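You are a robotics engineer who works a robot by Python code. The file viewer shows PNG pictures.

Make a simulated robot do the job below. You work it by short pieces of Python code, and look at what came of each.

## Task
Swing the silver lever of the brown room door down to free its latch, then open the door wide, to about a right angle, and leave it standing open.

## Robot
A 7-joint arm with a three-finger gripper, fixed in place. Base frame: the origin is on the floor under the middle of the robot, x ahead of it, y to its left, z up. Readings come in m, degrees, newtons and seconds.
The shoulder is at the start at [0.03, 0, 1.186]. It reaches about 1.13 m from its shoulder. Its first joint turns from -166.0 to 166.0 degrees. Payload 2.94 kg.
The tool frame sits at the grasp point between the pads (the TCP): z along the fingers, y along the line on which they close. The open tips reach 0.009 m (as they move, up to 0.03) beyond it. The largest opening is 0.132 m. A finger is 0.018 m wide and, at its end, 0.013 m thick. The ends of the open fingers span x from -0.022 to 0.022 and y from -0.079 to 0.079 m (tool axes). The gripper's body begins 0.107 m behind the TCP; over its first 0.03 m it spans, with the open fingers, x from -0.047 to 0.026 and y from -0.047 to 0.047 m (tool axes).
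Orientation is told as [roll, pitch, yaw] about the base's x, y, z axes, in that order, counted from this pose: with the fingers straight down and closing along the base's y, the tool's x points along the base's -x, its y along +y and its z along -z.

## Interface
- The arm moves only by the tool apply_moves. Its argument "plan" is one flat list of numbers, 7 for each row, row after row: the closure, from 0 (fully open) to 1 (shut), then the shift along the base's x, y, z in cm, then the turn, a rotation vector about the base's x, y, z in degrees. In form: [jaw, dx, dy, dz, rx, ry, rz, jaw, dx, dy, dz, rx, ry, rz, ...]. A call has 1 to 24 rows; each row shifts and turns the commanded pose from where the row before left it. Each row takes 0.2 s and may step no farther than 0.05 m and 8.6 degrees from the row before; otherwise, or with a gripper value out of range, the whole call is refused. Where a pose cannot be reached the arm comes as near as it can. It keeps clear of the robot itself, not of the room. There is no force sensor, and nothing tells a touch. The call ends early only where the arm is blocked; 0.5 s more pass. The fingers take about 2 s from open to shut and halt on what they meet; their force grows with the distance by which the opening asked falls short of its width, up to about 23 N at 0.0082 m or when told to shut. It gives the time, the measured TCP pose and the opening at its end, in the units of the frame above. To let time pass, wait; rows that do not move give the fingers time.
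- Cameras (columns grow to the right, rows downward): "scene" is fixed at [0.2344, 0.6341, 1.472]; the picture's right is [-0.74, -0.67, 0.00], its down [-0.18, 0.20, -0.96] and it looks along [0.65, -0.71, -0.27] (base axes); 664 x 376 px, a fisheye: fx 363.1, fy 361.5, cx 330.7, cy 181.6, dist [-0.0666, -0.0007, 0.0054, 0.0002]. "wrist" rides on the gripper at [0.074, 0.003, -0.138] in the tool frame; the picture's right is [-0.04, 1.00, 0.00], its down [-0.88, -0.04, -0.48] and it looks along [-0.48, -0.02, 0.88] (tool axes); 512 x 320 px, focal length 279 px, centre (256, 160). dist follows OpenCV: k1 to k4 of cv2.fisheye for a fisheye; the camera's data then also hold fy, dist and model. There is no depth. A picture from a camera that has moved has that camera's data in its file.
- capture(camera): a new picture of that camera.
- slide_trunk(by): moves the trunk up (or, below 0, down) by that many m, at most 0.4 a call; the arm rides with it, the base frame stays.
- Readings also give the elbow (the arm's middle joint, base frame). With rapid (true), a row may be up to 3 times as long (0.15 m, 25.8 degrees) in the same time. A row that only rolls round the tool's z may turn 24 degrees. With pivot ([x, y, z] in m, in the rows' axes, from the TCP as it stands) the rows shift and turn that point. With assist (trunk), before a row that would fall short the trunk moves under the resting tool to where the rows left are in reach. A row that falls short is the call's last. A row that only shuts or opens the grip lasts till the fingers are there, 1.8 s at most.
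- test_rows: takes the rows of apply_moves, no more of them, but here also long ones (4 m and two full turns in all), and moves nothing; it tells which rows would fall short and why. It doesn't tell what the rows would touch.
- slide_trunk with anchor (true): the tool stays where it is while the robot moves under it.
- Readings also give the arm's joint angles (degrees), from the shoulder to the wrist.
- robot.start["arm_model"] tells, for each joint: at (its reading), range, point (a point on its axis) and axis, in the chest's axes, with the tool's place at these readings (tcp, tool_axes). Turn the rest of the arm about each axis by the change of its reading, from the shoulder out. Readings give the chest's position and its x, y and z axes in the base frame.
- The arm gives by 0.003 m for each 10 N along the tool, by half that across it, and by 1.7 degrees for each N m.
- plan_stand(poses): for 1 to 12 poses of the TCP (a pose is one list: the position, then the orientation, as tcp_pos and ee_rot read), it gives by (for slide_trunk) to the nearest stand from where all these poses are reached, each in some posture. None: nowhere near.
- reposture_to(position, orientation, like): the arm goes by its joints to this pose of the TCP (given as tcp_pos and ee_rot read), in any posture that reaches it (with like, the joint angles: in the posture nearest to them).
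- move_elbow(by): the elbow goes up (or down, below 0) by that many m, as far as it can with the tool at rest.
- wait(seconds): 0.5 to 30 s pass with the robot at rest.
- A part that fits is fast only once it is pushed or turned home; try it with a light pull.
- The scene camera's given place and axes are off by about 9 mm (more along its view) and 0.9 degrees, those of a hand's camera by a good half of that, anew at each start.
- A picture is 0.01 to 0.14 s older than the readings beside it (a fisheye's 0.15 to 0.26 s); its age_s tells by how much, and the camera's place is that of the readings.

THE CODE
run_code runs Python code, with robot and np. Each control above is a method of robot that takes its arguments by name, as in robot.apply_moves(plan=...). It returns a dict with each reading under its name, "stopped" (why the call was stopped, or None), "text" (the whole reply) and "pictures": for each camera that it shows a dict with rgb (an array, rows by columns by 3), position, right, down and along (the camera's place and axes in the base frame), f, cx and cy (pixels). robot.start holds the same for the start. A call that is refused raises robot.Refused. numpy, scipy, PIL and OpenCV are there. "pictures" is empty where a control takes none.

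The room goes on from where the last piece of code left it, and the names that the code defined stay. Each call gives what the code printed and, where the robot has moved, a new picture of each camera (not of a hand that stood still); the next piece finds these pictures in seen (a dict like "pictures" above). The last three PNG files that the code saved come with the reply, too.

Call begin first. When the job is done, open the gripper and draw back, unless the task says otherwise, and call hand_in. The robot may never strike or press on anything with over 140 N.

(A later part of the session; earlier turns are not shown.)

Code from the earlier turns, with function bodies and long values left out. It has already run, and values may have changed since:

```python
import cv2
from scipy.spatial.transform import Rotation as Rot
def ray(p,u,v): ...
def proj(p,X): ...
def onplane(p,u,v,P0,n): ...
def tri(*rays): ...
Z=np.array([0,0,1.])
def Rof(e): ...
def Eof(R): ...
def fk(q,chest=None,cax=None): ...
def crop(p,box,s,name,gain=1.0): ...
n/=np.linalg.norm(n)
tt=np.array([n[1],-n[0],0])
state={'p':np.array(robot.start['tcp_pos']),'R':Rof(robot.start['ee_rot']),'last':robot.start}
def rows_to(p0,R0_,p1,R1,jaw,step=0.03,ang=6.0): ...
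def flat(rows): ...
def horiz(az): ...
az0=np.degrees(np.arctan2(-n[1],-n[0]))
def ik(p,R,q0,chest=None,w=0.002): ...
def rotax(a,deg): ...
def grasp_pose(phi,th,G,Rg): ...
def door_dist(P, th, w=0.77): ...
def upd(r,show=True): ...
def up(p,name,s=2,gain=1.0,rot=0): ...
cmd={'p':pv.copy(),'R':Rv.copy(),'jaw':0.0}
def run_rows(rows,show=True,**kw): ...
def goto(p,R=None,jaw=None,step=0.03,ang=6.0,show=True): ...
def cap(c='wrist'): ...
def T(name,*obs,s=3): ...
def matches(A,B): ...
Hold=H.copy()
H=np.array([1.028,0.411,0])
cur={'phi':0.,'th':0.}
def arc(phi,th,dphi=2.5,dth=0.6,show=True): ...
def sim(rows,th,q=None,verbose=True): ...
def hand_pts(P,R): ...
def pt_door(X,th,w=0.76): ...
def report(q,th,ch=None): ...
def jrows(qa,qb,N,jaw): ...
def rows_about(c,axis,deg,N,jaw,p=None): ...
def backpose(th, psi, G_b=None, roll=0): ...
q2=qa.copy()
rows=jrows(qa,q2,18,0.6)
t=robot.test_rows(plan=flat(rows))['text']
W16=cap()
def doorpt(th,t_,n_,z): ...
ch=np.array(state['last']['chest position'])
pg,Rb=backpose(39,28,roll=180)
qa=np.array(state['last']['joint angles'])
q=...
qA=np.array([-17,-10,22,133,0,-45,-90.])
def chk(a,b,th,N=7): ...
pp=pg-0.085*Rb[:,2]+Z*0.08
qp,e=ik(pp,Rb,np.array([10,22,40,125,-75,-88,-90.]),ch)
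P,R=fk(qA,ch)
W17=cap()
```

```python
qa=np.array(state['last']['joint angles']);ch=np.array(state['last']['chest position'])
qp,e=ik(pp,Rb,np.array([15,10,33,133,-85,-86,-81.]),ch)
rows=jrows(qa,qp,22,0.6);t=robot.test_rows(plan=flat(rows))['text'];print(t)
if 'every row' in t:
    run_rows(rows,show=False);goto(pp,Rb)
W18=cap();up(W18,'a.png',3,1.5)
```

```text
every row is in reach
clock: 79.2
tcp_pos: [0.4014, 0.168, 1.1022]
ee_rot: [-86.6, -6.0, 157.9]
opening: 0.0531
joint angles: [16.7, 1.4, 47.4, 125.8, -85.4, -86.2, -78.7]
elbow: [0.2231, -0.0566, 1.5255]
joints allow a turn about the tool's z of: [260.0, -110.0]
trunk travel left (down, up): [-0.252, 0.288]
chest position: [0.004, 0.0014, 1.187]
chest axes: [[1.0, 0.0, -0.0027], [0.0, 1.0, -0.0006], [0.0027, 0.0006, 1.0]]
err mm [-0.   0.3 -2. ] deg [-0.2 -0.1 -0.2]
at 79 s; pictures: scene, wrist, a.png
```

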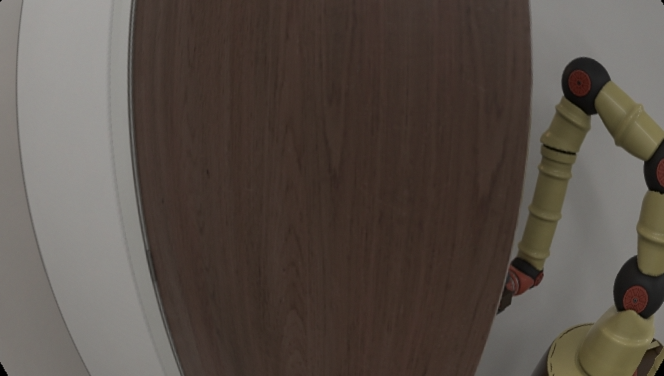

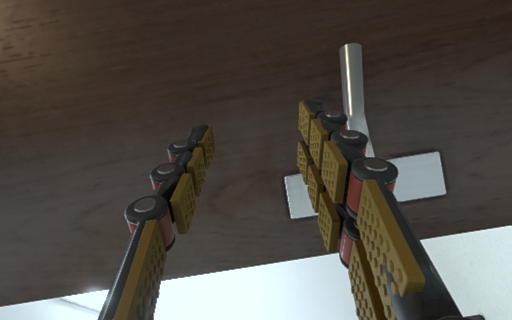

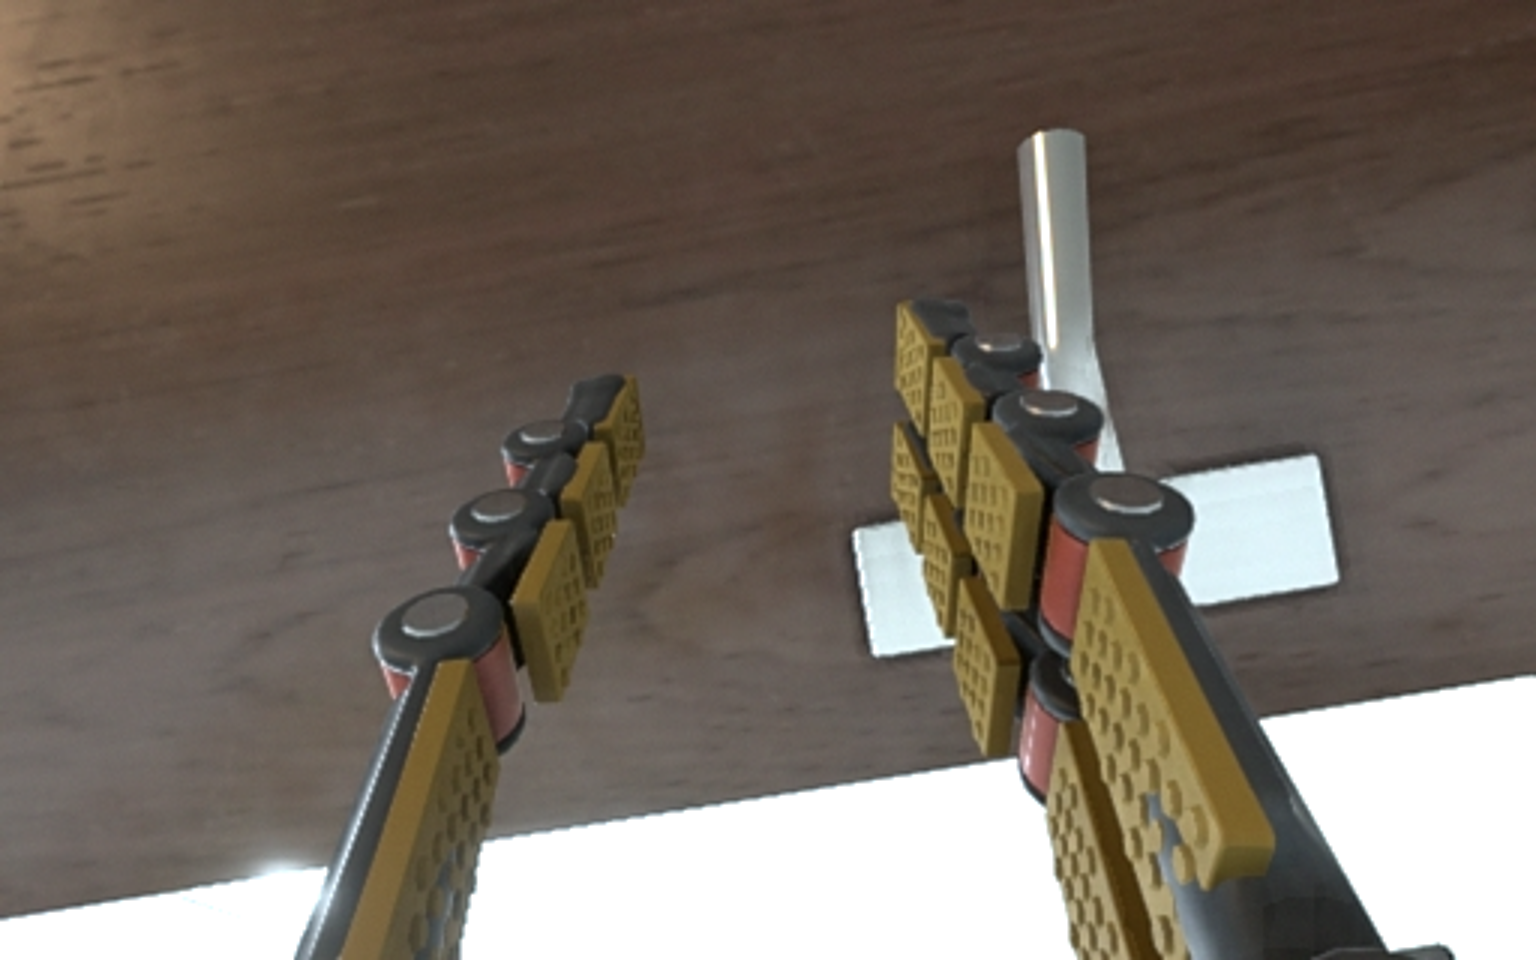

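```python
rows=rows_to(cmd['p'],cmd['R'],pp-Z*0.08,Rb,0.6,step=0.015);t=robot.test_rows(plan=flat(rows))['text'];print(t)
if 'every row' in t: run_rows(rows)
W19=cap();up(W19,'a.png',3,1.3)
```

```text
every row is in reach
clock: 80.8
tcp_pos: [0.4011, 0.1669, 1.0238]
ee_rot: [-86.7, -6.0, 158.3]
opening: 0.0531
joint angles: [16.9, 12.7, 54.5, 117.2, -85.2, -87.2, -88.6]
elbow: [0.2912, -0.0785, 1.454]
joints allow a turn about the tool's z of: [270.0, -100.0]
trunk travel left (down, up): [-0.252, 0.288]
chest position: [0.0049, 0.0012, 1.1898]
chest axes: [[1.0, 0.0, -0.0037], [0.0, 1.0, -0.0004], [0.0037, 0.0004, 1.0]]
err mm [-0.3 -0.8 -0.4] deg [-0.1 -0.2  0.2]
at 81 s; pictures: scene, wrist, a.png
```

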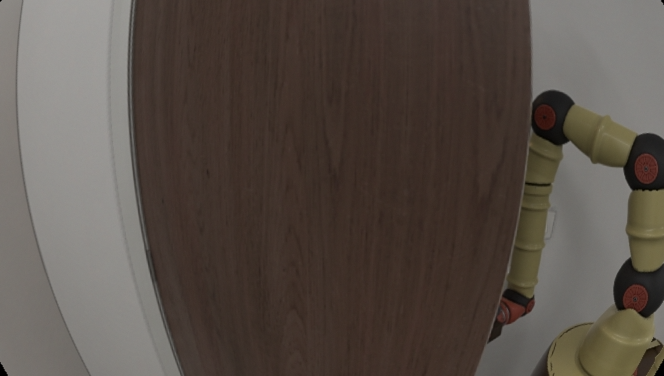

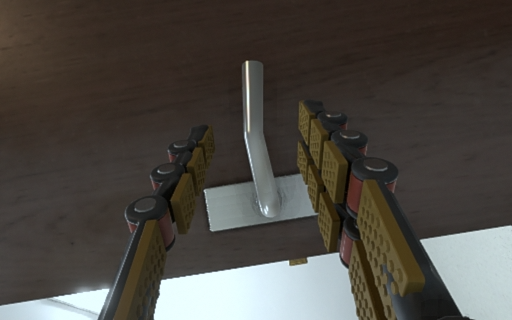

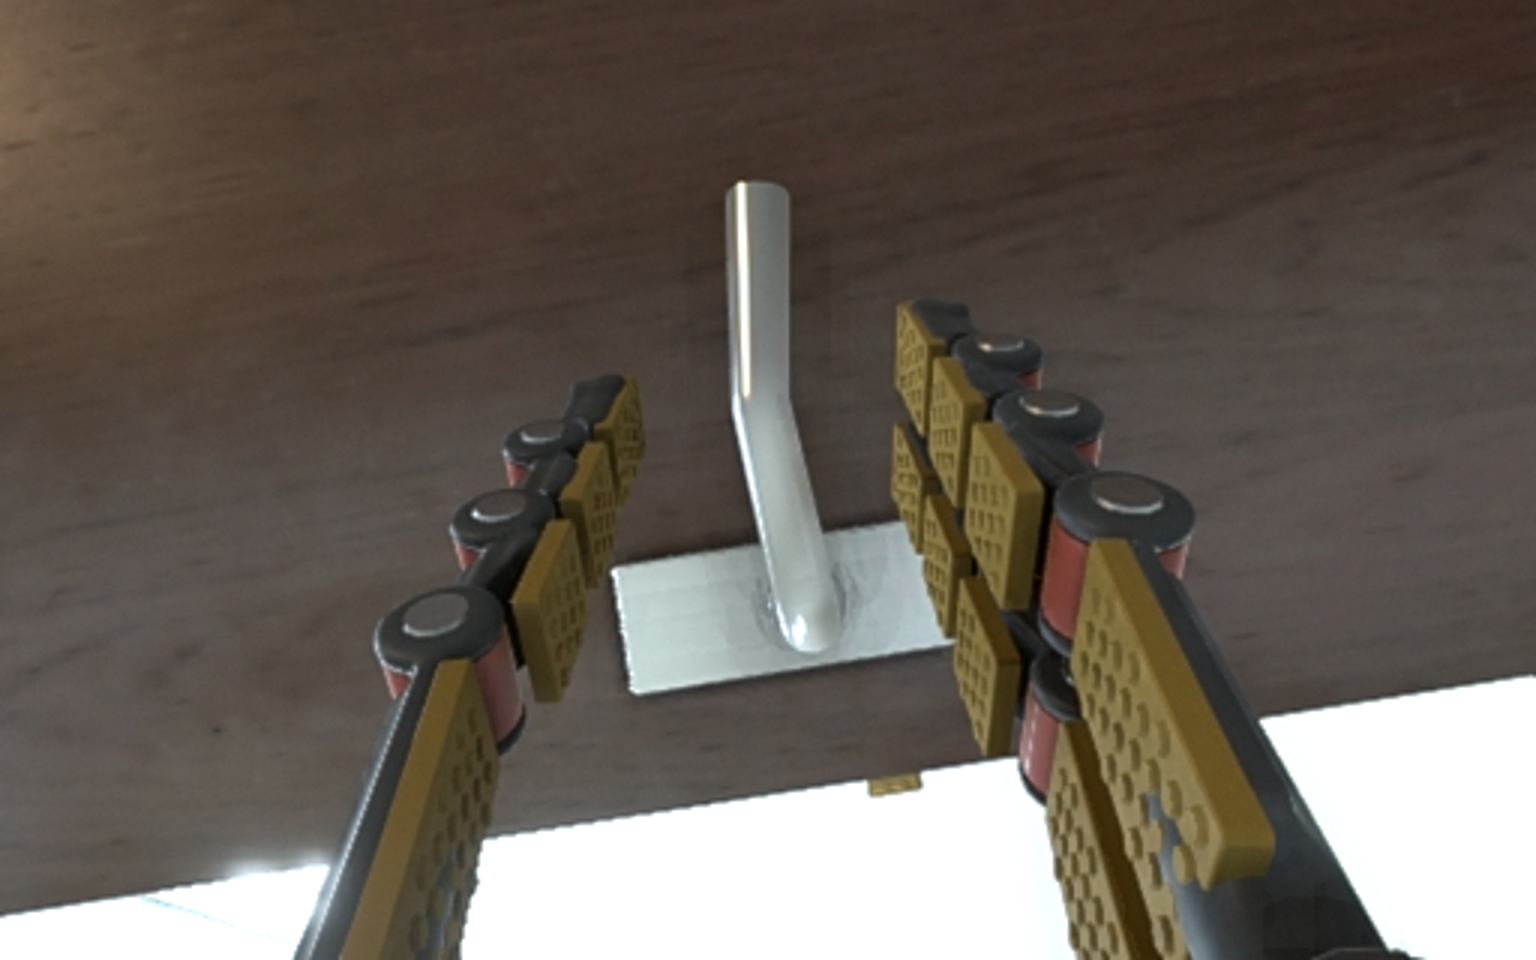

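```python
def todoor(X,th):
    Y=H+rotax(Z,th)@(X-H)-Hold;return np.array([Y@tt,Y@n,Y[2]])
for nm,obs in [('tip',[(W18,1051,143),(W19,758,193)]),('tip3',[(W18,1051,143),(W19,758,193),(W16,122*1.5,465*1.5)]),('bend',[(W18,1066,350),(W19,760,405)]),('pl',[(W18,853,529),(W19,613,568)]),('pl2',[(W18,873,656),(W19,633,693)])]:
    X,e=tri(*[ray(p,u/3,v/3) for p,u,v in obs]);print(nm,X,todoor(X,39),np.round(e,4))
X=matches(W18,W19);D=np.array([todoor(x,39) for x in X]);print(len(D),np.median(D[:,1]))
for t_,n_,z in [(-0.588,-0.091,1.015),(-0.642,-0.0956,1.0227),(-0.70,-0.093,1.019)]: print(proj(W19,doorpt(39,t_,n_,z))*3)
```

```text
tip [0.4701 0.2442 1.0154] [-0.5841 -0.0995  1.0154] [0.0003 0.0003]
tip3 [0.4724 0.2489 1.0157] [-0.5812 -0.095   1.0157] [0.0025 0.001  0.0034]
bend [0.4153 0.228  1.0237] [-0.6402 -0.1096  1.0237] [0.0003 0.0003]
pl [0.3694 0.279  1.0798] [-0.6804 -0.0539  1.0798] [0.0002 0.0002]
pl2 [0.3285 0.2746 1.0799] [-0.7215 -0.0538  1.0799] [0.0003 0.0003]
27 -0.04663245175348605
[762.9548 218.124 ]
[765.8965 414.024 ]
[812.6139 620.7096]
at 81 s; pictures: none, as the robot has not moved
```

```python
G=Hold+tt*(-0.617)-n*0.100+Z*1.0198
Rg=rotax(n,7)@horiz(az0+180)@rotax([0,1,0],-28)@rotax(Z,180)
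Piv=Hold+tt*(-0.7015)-n*0.10+Z*1.018
cur['phi']=0;cur['th']=39
p,R=grasp_pose(0,39,G,Rg);print(p,Rot.from_matrix(R@cmd['R'].T).as_rotvec(degrees=True))
goto(p,R,step=0.01)
W20=cap();up(W20,'a.png',2,1.3)
rows=[];p0,R0_=p,R
for th in np.linspace(39,90,25)[1:]:
    p1,R1=grasp_pose(0,th,G,Rg);rows.append([1,*((p1-p0)*100),*Rot.from_matrix(R1@R0_.T).as_rotvec(degrees=True)]);p0,R0_=p1,R1
print(robot.test_rows(plan=flat(rows))['text'])
```

```text
[0.4374 0.2401 1.0198] [ 0. -0.  0.]
clock: 83.0
tcp_pos: [0.437, 0.2386, 1.0194]
ee_rot: [-86.7, -6.0, 158.0]
opening: 0.0531
joint angles: [2.1, 14.1, 53.7, 114.1, -70.5, -87.4, -85.9]
elbow: [0.3076, -0.0103, 1.4525]
joints allow a turn about the tool's z of: [260.0, -100.0]
trunk travel left (down, up): [-0.252, 0.288]
chest position: [0.0057, 0.0017, 1.189]
chest axes: [[1.0, 0.0, -0.0037], [0.0, 1.0, -0.0013], [0.0037, 0.0013, 1.0]]
err mm [-0.4 -1.5 -0.4] deg [-0.1 -0.2 -0.1]
every row is in reach
at 83 s; pictures: scene, wrist, a.png
```

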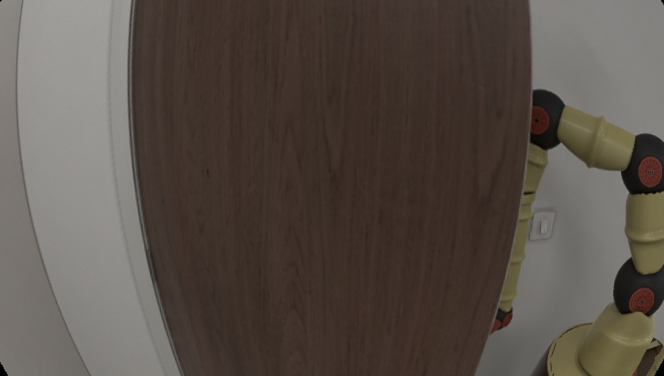

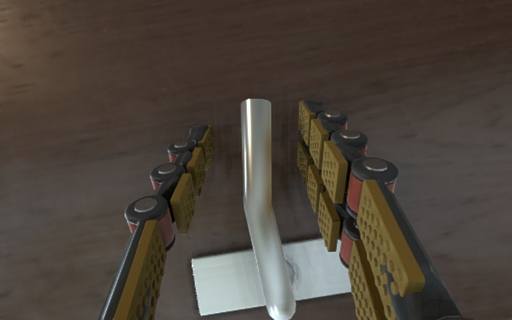

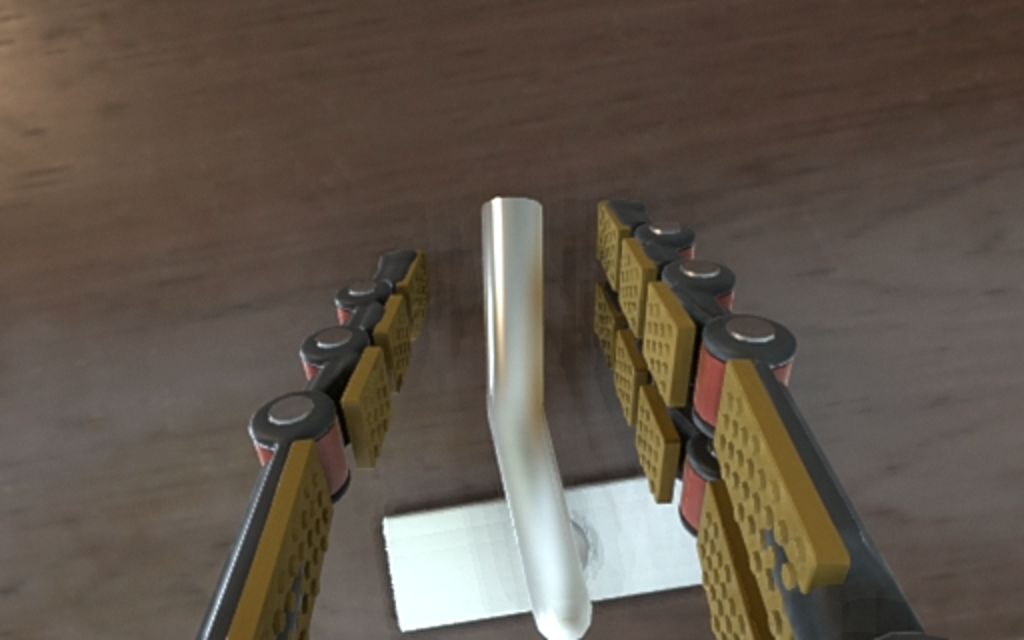

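```python
run_rows([[1,0,0,0,0,0,0],[1,0,0,0,0,0,0]],show=False)
print(state['last']['opening'])
for th in (42,48,54):
    r,e,er=arc(0.5,th,dth=0.6)
    print(report(np.array(r['joint angles']),th))
    if r['stopped'] or np.linalg.norm(e)>6: break
W21=cap();up(W21,'a.png',2,1.3)
```

```text
0.0151
phi 0.5 th 42 tool err mm [-0.1 -0.6  0.2] deg [-0.5  0.1  0.5] open 0.0151 [-5.3, 12.8, 54.7, 116.3, -60.0, -88.0, -86.2] None
q [ -5  13  55 116 -60 -88 -86] tcp [0.42 0.27 1.02] arm-door 0.18 hand-door 0.031 0.035 cam 0.61 wall 0.18
phi 0.5 th 48 tool err mm [-0.1 -1.1  1. ] deg [-0.3  0.1  0.6] open 0.0151 [-22.1, 11.4, 56.3, 117.8, -37.1, -90.6, -86.2] None
q [-22  11  56 118 -37 -91 -86] tcp [0.41 0.33 1.02] arm-door 0.18 hand-door 0.032 0.034 cam 0.53 wall 0.25
phi 0.5 th 54 tool err mm [-0.9 -0.6 -1.2] deg [-0.6  0.1  0.5] open 0.0151 [-39.3, 12.8, 55.5, 115.6, -14.0, -89.9, -83.9] None
q [-39  13  56 116 -14 -90 -84] tcp [0.41 0.4  1.02] arm-door 0.18 hand-door 0.031 0.034 cam 0.46 wall 0.31
at 91 s; pictures: scene, wrist, a.png
```

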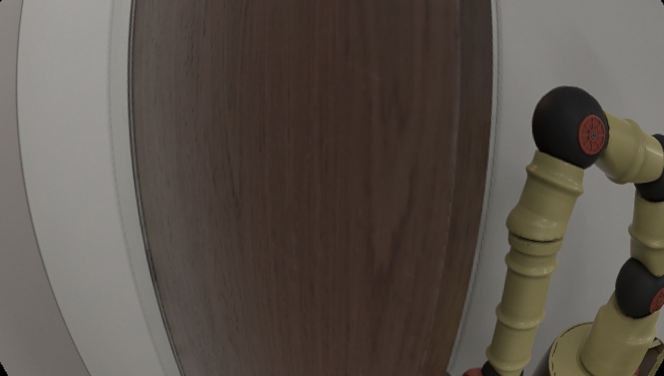

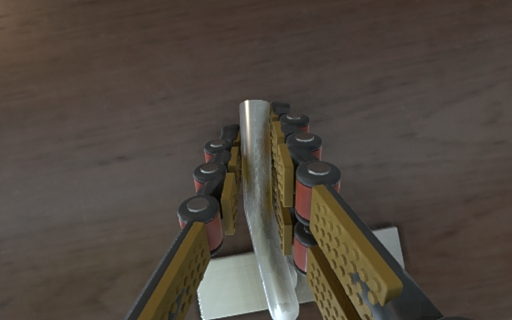

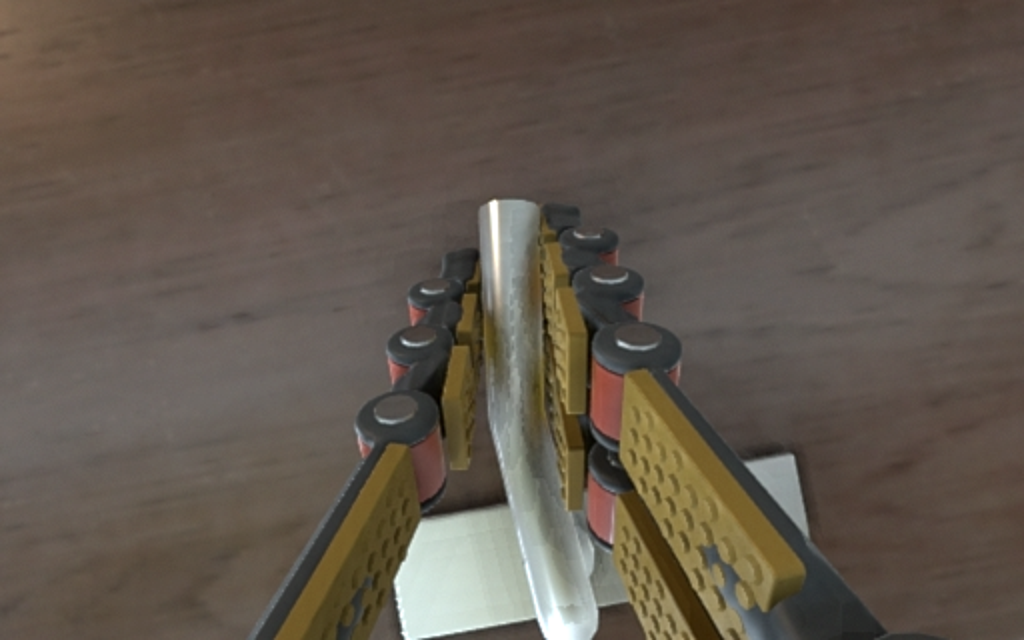

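```python
for th in (56,58,60,62,65,70):
    r,e,er=arc(0.5,th,dth=0.4)
    if r['stopped'] or np.linalg.norm(e)>4.5: break
print(report(np.array(r['joint angles']),th))
W22=cap();up(W22,'a.png',2,1.3)
```

```text
phi 0.5 th 56 tool err mm [-2.4 -0.3 -0.1] deg [-0.8  0.   0.3] open 0.0151 [-44.2, 13.2, 54.9, 114.4, -7.3, -88.5, -83.3] None
phi 0.5 th 58 tool err mm [-1.1 -1.1 -1.5] deg [-0.8  0.   0.5] open 0.0151 [-48.6, 14.1, 54.1, 112.6, -0.8, -86.9, -82.8] None
phi 0.5 th 60 tool err mm [-1.4 -0.9 -0.8] deg [-0.5  0.2  0.5] open 0.0151 [-52.7, 15.2, 53.2, 110.5, 5.4, -85.0, -82.9] None
phi 0.5 th 62 tool err mm [-2.2 -1.5 -0.6] deg [-0.3  0.2  0.6] open 0.0151 [-56.1, 16.4, 52.2, 108.2, 10.9, -83.1, -83.4] None
phi 0.5 th 65 tool err mm [-3.6 -0.8 -1.8] deg [-0.7  0.   0.4] open 0.0151 [-60.1, 18.6, 50.4, 104.4, 17.9, -79.8, -84.8] None
phi 0.5 th 70 tool err mm [-3.5  0.3 -3.4] deg [-0.6 -0.1  0.5] open 0.0151 [-65.0, 23.2, 46.9, 97.3, 28.3, -75.1, -88.6] None
q [-65  23  47  97  28 -75 -89] tcp [0.42 0.57 1.02] arm-door 0.18 hand-door 0.035 0.033 cam 0.33 wall 0.42
at 101 s; pictures: scene, wrist, a.png
```

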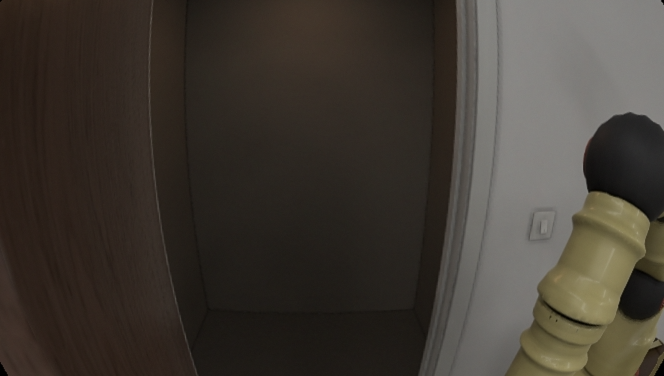

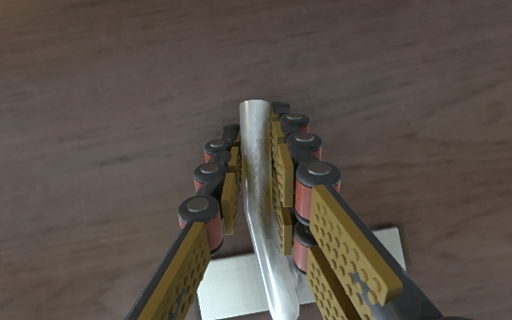

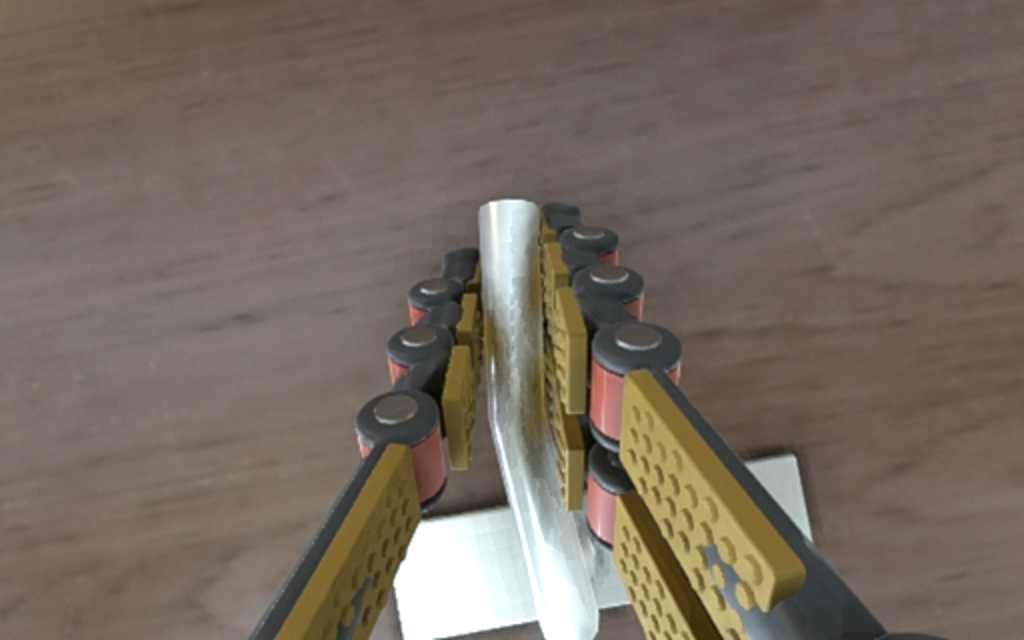

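```python
def relax(k=0.8):
    global G
    u=rotax(Z,-cur['th'])@(-tt);d=(state['p']-cmd['p'])@u;G=G-tt*d*k;print('radial mm',round(d*1000,1))
for th in (75,80,85,90):
    relax()
    r,e,er=arc(0.5,th,dth=0.5)
    if r['stopped'] or np.linalg.norm(e)>6: break
print(report(np.array(r['joint angles']),th))
W23=cap();up(W23,'a.png',2,1.3)
```

```text
radial mm 4.7
phi 0.5 th 75 tool err mm [-1.8 -0.9 -1.4] deg [-0.2  0.1  0.7] open 0.0151 [-68.4, 28.4, 42.8, 89.2, 38.5, -70.7, -94.6] None
radial mm 2.0
phi 0.5 th 80 tool err mm [-2.5  0.1 -0.8] deg [-0.4  0.   0.6] open 0.0151 [-70.2, 35.6, 37.7, 80.1, 47.2, -67.3, -101.7] None
radial mm 2.6
phi 0.5 th 85 tool err mm [-2.7 -1.3 -0.2] deg [-0.5 -0.   0.6] open 0.0151 [-71.2, 44.1, 31.7, 70.0, 55.9, -64.9, -110.3] None
radial mm 2.3
phi 0.5 th 90 tool err mm [-1.5 -1.1 -0.5] deg [-0.5 -0.   0.6] open 0.0151 [-71.5, 54.3, 24.4, 58.5, 64.5, -63.5, -120.4] None
q [ -72   54   24   58   64  -64 -120] tcp [0.51 0.77 1.03] arm-door 0.18 hand-door 0.035 0.028 cam 0.26 wall 0.42
at 111 s; pictures: scene, wrist, a.png
```

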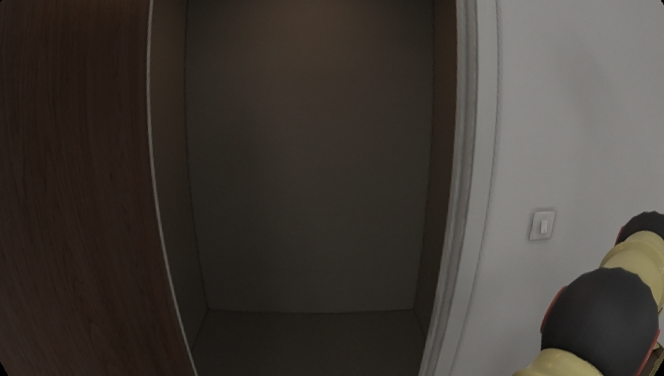

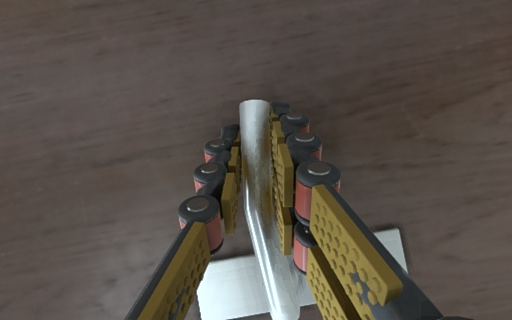

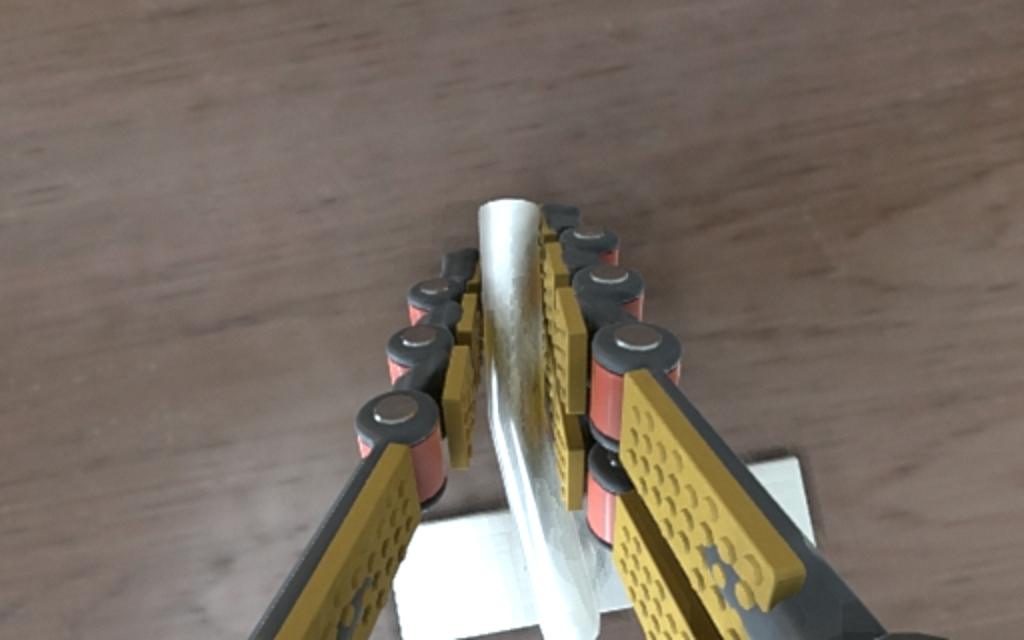

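```python
relax();arc(0,90)
run_rows([[0.55,0,0,0,0,0,0],[0.55,0,0,0,0,0,0]],show=False)
m90=rotax(Z,-90)@n;u90=rotax(Z,-90)@(-tt)
rows=rows_to(cmd['p'],cmd['R'],cmd['p']-0.09*m90,cmd['R'],0.55,step=0.012);t=robot.test_rows(plan=flat(rows))['text'];print(t)
if 'every row' in t: run_rows(rows)
W24=cap();up(W24,'a.png',3,1.3)
```

```text
radial mm 1.4
phi 0 th 90 tool err mm [-0.2 -0.6 -0.2] deg [-0.8  0.1  0.9] open 0.0151 [-71.5, 54.4, 24.4, 58.5, 64.4, -63.5, -120.4] None
every row is in reach
clock: 114.9
tcp_pos: [0.4512, 0.7057, 1.0196]
ee_rot: [-86.7, -6.2, 107.2]
opening: 0.0592
joint angles: [-75.1, 43.5, 31.8, 71.9, 63.4, -70.4, -112.6]
elbow: [0.1266, 0.3649, 1.36]
joints allow a turn about the tool's z of: [300.0, -60.0]
trunk travel left (down, up): [-0.25, 0.29]
chest position: [0.0021, 0.0077, 1.1861]
chest axes: [[1.0, 0.0, -0.0023], [0.0, 1.0, -0.0062], [0.0023, 0.0062, 1.0]]
err mm [-1.4 -0.2 -0.2] deg [0.  0.  0.1]
at 115 s; pictures: scene, wrist, a.png
```

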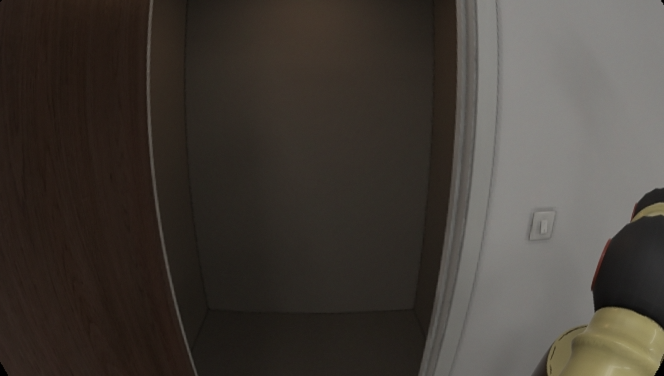

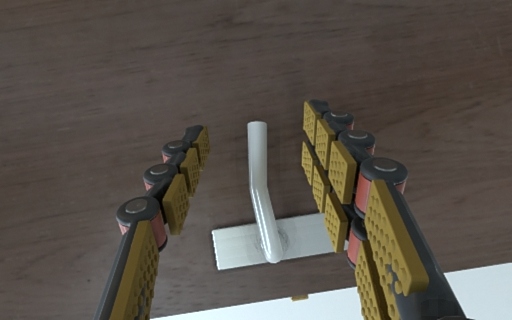

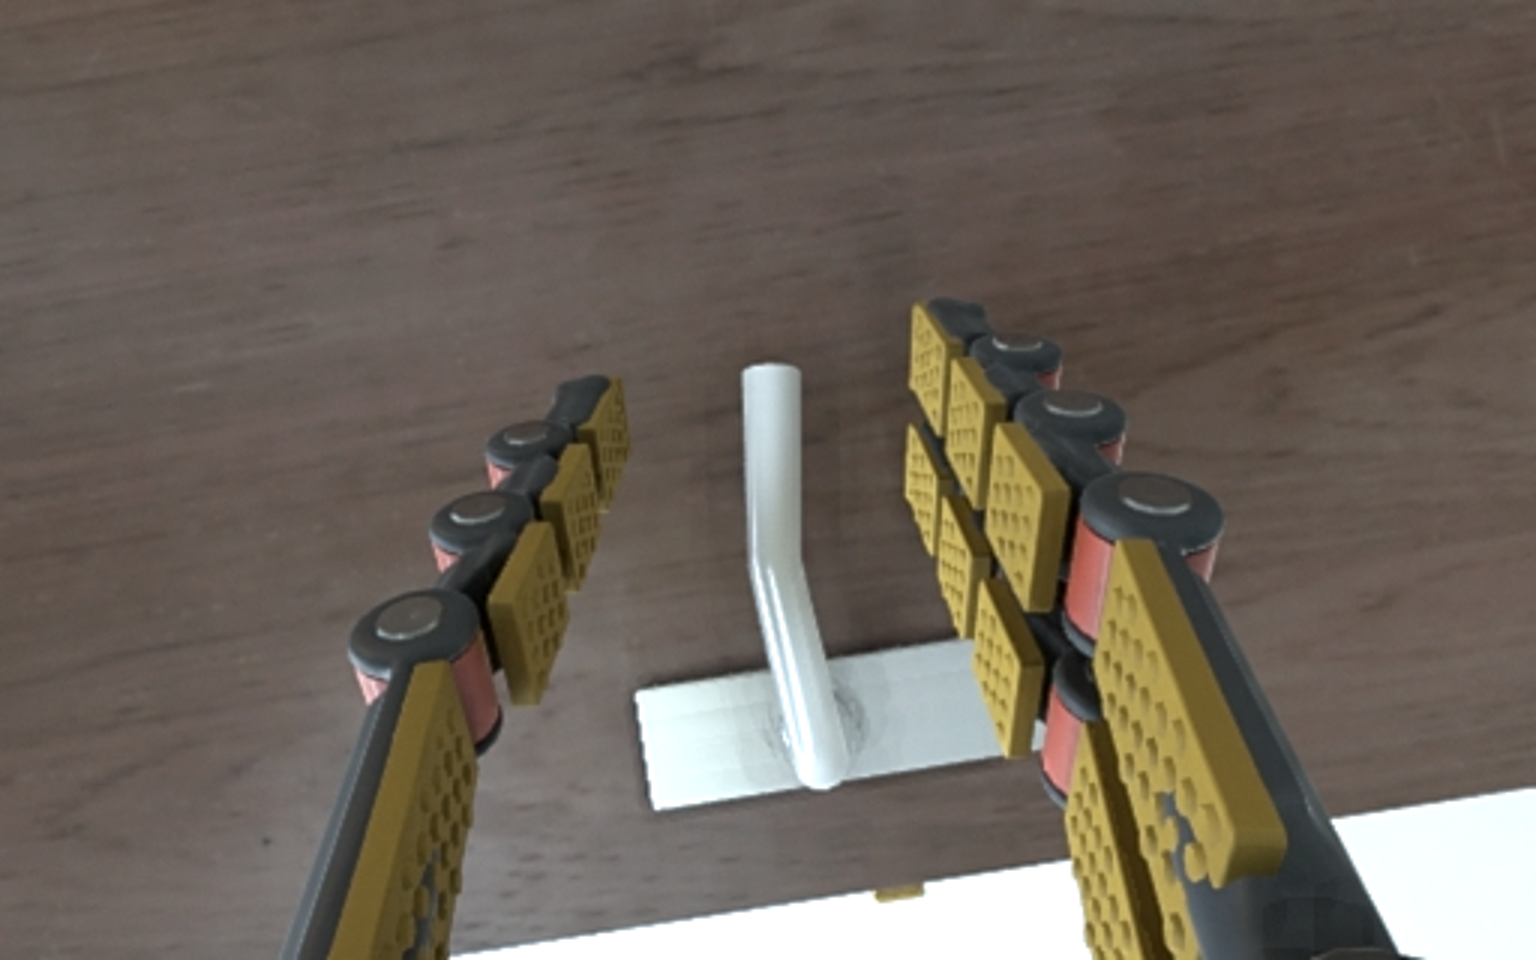

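```python
Rt=rotax(np.array([-np.sin(np.radians(22)),np.cos(np.radians(22)),0]),45)@horiz(22)@rotax(Z,180)
pt=np.array([0.50,0.42,0.98])
rows=rows_to(cmd['p'],cmd['R'],pt,Rt,0.0,step=0.02,ang=3);t=robot.test_rows(plan=flat(rows))['text'];print(t)
sim(rows[:],90,verbose=False)
if 'every row' in t: run_rows(rows)
print(report(np.array(state['last']['joint angles']),90))
W25=cap()
robot.wait(seconds=8)
W26=cap();up(W26,'a.png',3,1.3)
print('picture change over 8 s',np.abs(cv2.GaussianBlur(W25['rgb'],(5,5),0).astype(float)-cv2.GaussianBlur(W26['rgb'],(5,5),0)).mean())
```

```text
every row is in reach
clock: 118.4
tcp_pos: [0.5008, 0.4206, 0.9816]
ee_rot: [-45.1, 0.1, 112.1]
opening: 0.132
joint angles: [-49.8, 12.2, 34.2, 108.5, 50.4, -25.3, -117.3]
elbow: [0.1862, 0.1811, 1.5304]
joints allow a turn about the tool's z of: [350.0, -60.0]
trunk travel left (down, up): [-0.25, 0.29]
chest position: [0.0039, 0.0046, 1.1871]
chest axes: [[1.0, 0.0, -0.003], [0.0, 1.0, -0.004], [0.003, 0.004, 1.0]]
err mm [0.8 0.6 1.6] deg [-0.1 -0.1  0.1]
q [ -50   12   34  108   50  -25 -117] tcp [0.5  0.42 0.99] arm-door 0.43 hand-door 0.270 0.280 cam 0.37 wall 0.32
picture change over 8 s 2.307611083984375
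at 126 s; pictures: scene, wrist, a.png
```

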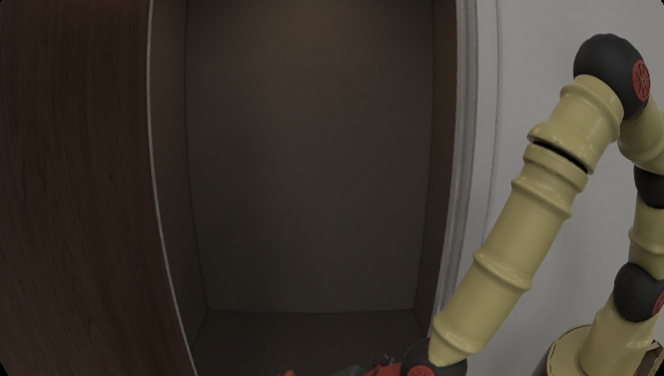

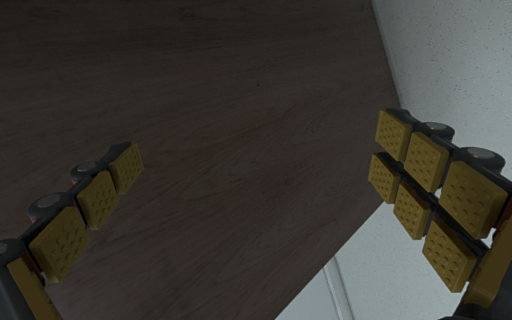

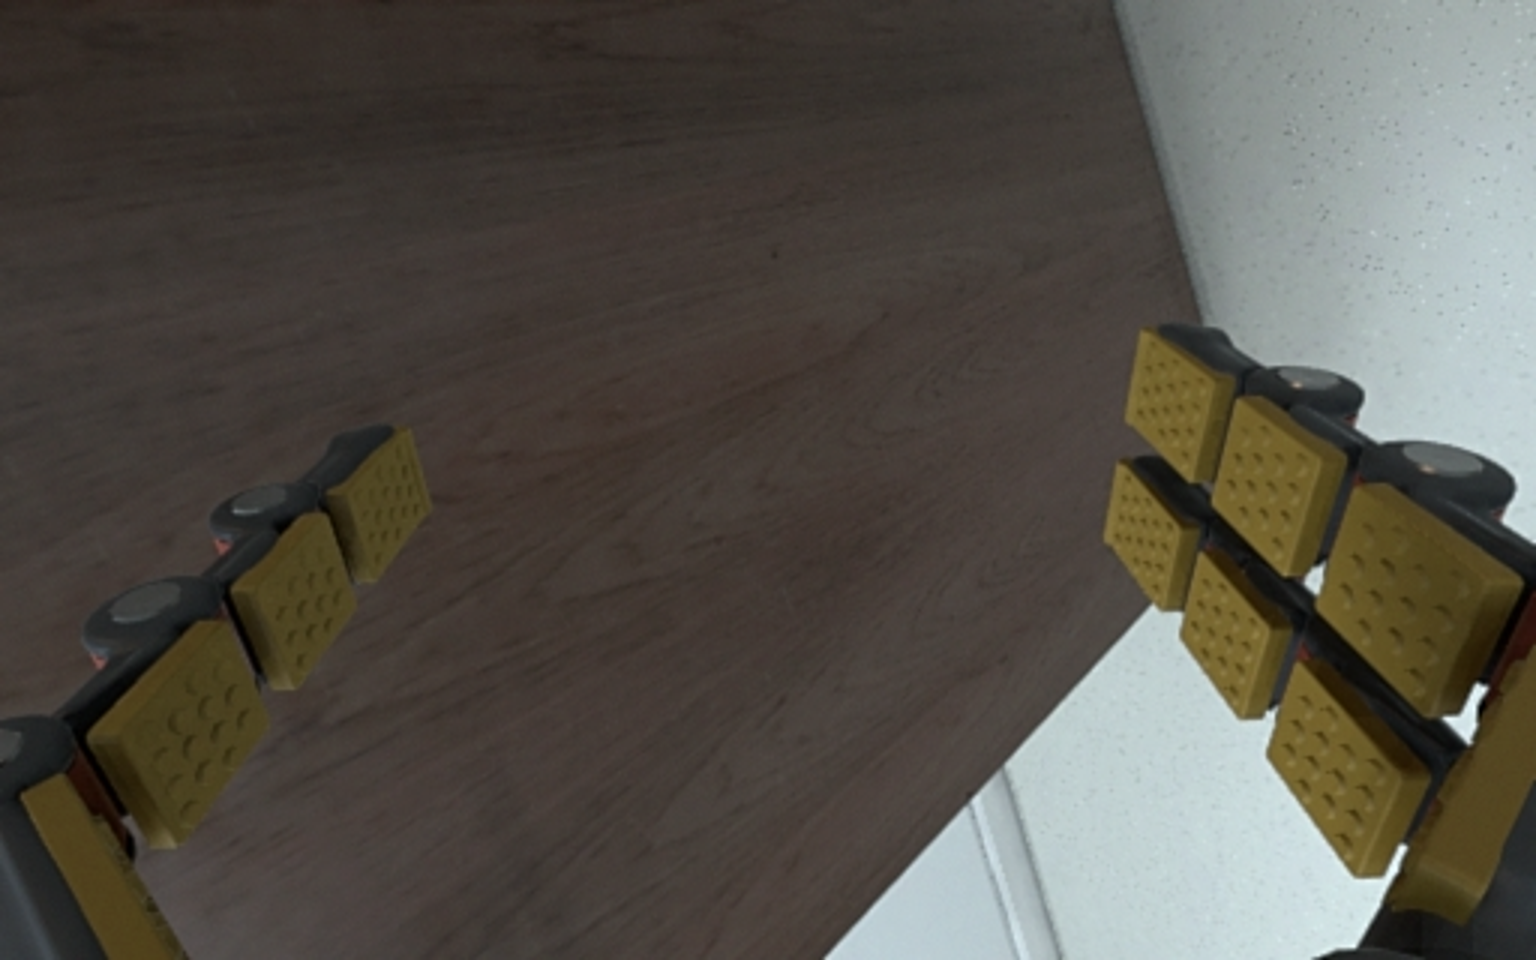

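```python
a=onplane(W26,1113/3,5/3,[0,0,0.008],Z);b=onplane(W26,1200/3,315/3,[0,0,0.008],Z)
d=b-a;print(a,b,'angle',np.degrees(np.arctan2(d@n,d@(-tt))))
for W in (W25,W26):
    g=W['rgb'].mean(2);print([int(250+np.argmax(np.diff(g[v,250:385]))) for v in (230,260,290,310)])
print('edge predicted at 90:',[proj(W26,doorpt(90,-0.768,-0.046,z)).round(0) for z in (0.3,0.5,0.65)])
```

```text
[0.9097 0.501  0.008 ] [0.6316 0.7524 0.008 ] angle 87.36496982478903
[356, 328, 300, 282]
[356, 328, 301, 282]
edge predicted at 90: [array([385., 199.]), array([353., 231.]), array([322., 264.])]
at 126 s; pictures: none, as the robot has not moved
```

Request:
hand_in()

```text
Handed in.
```

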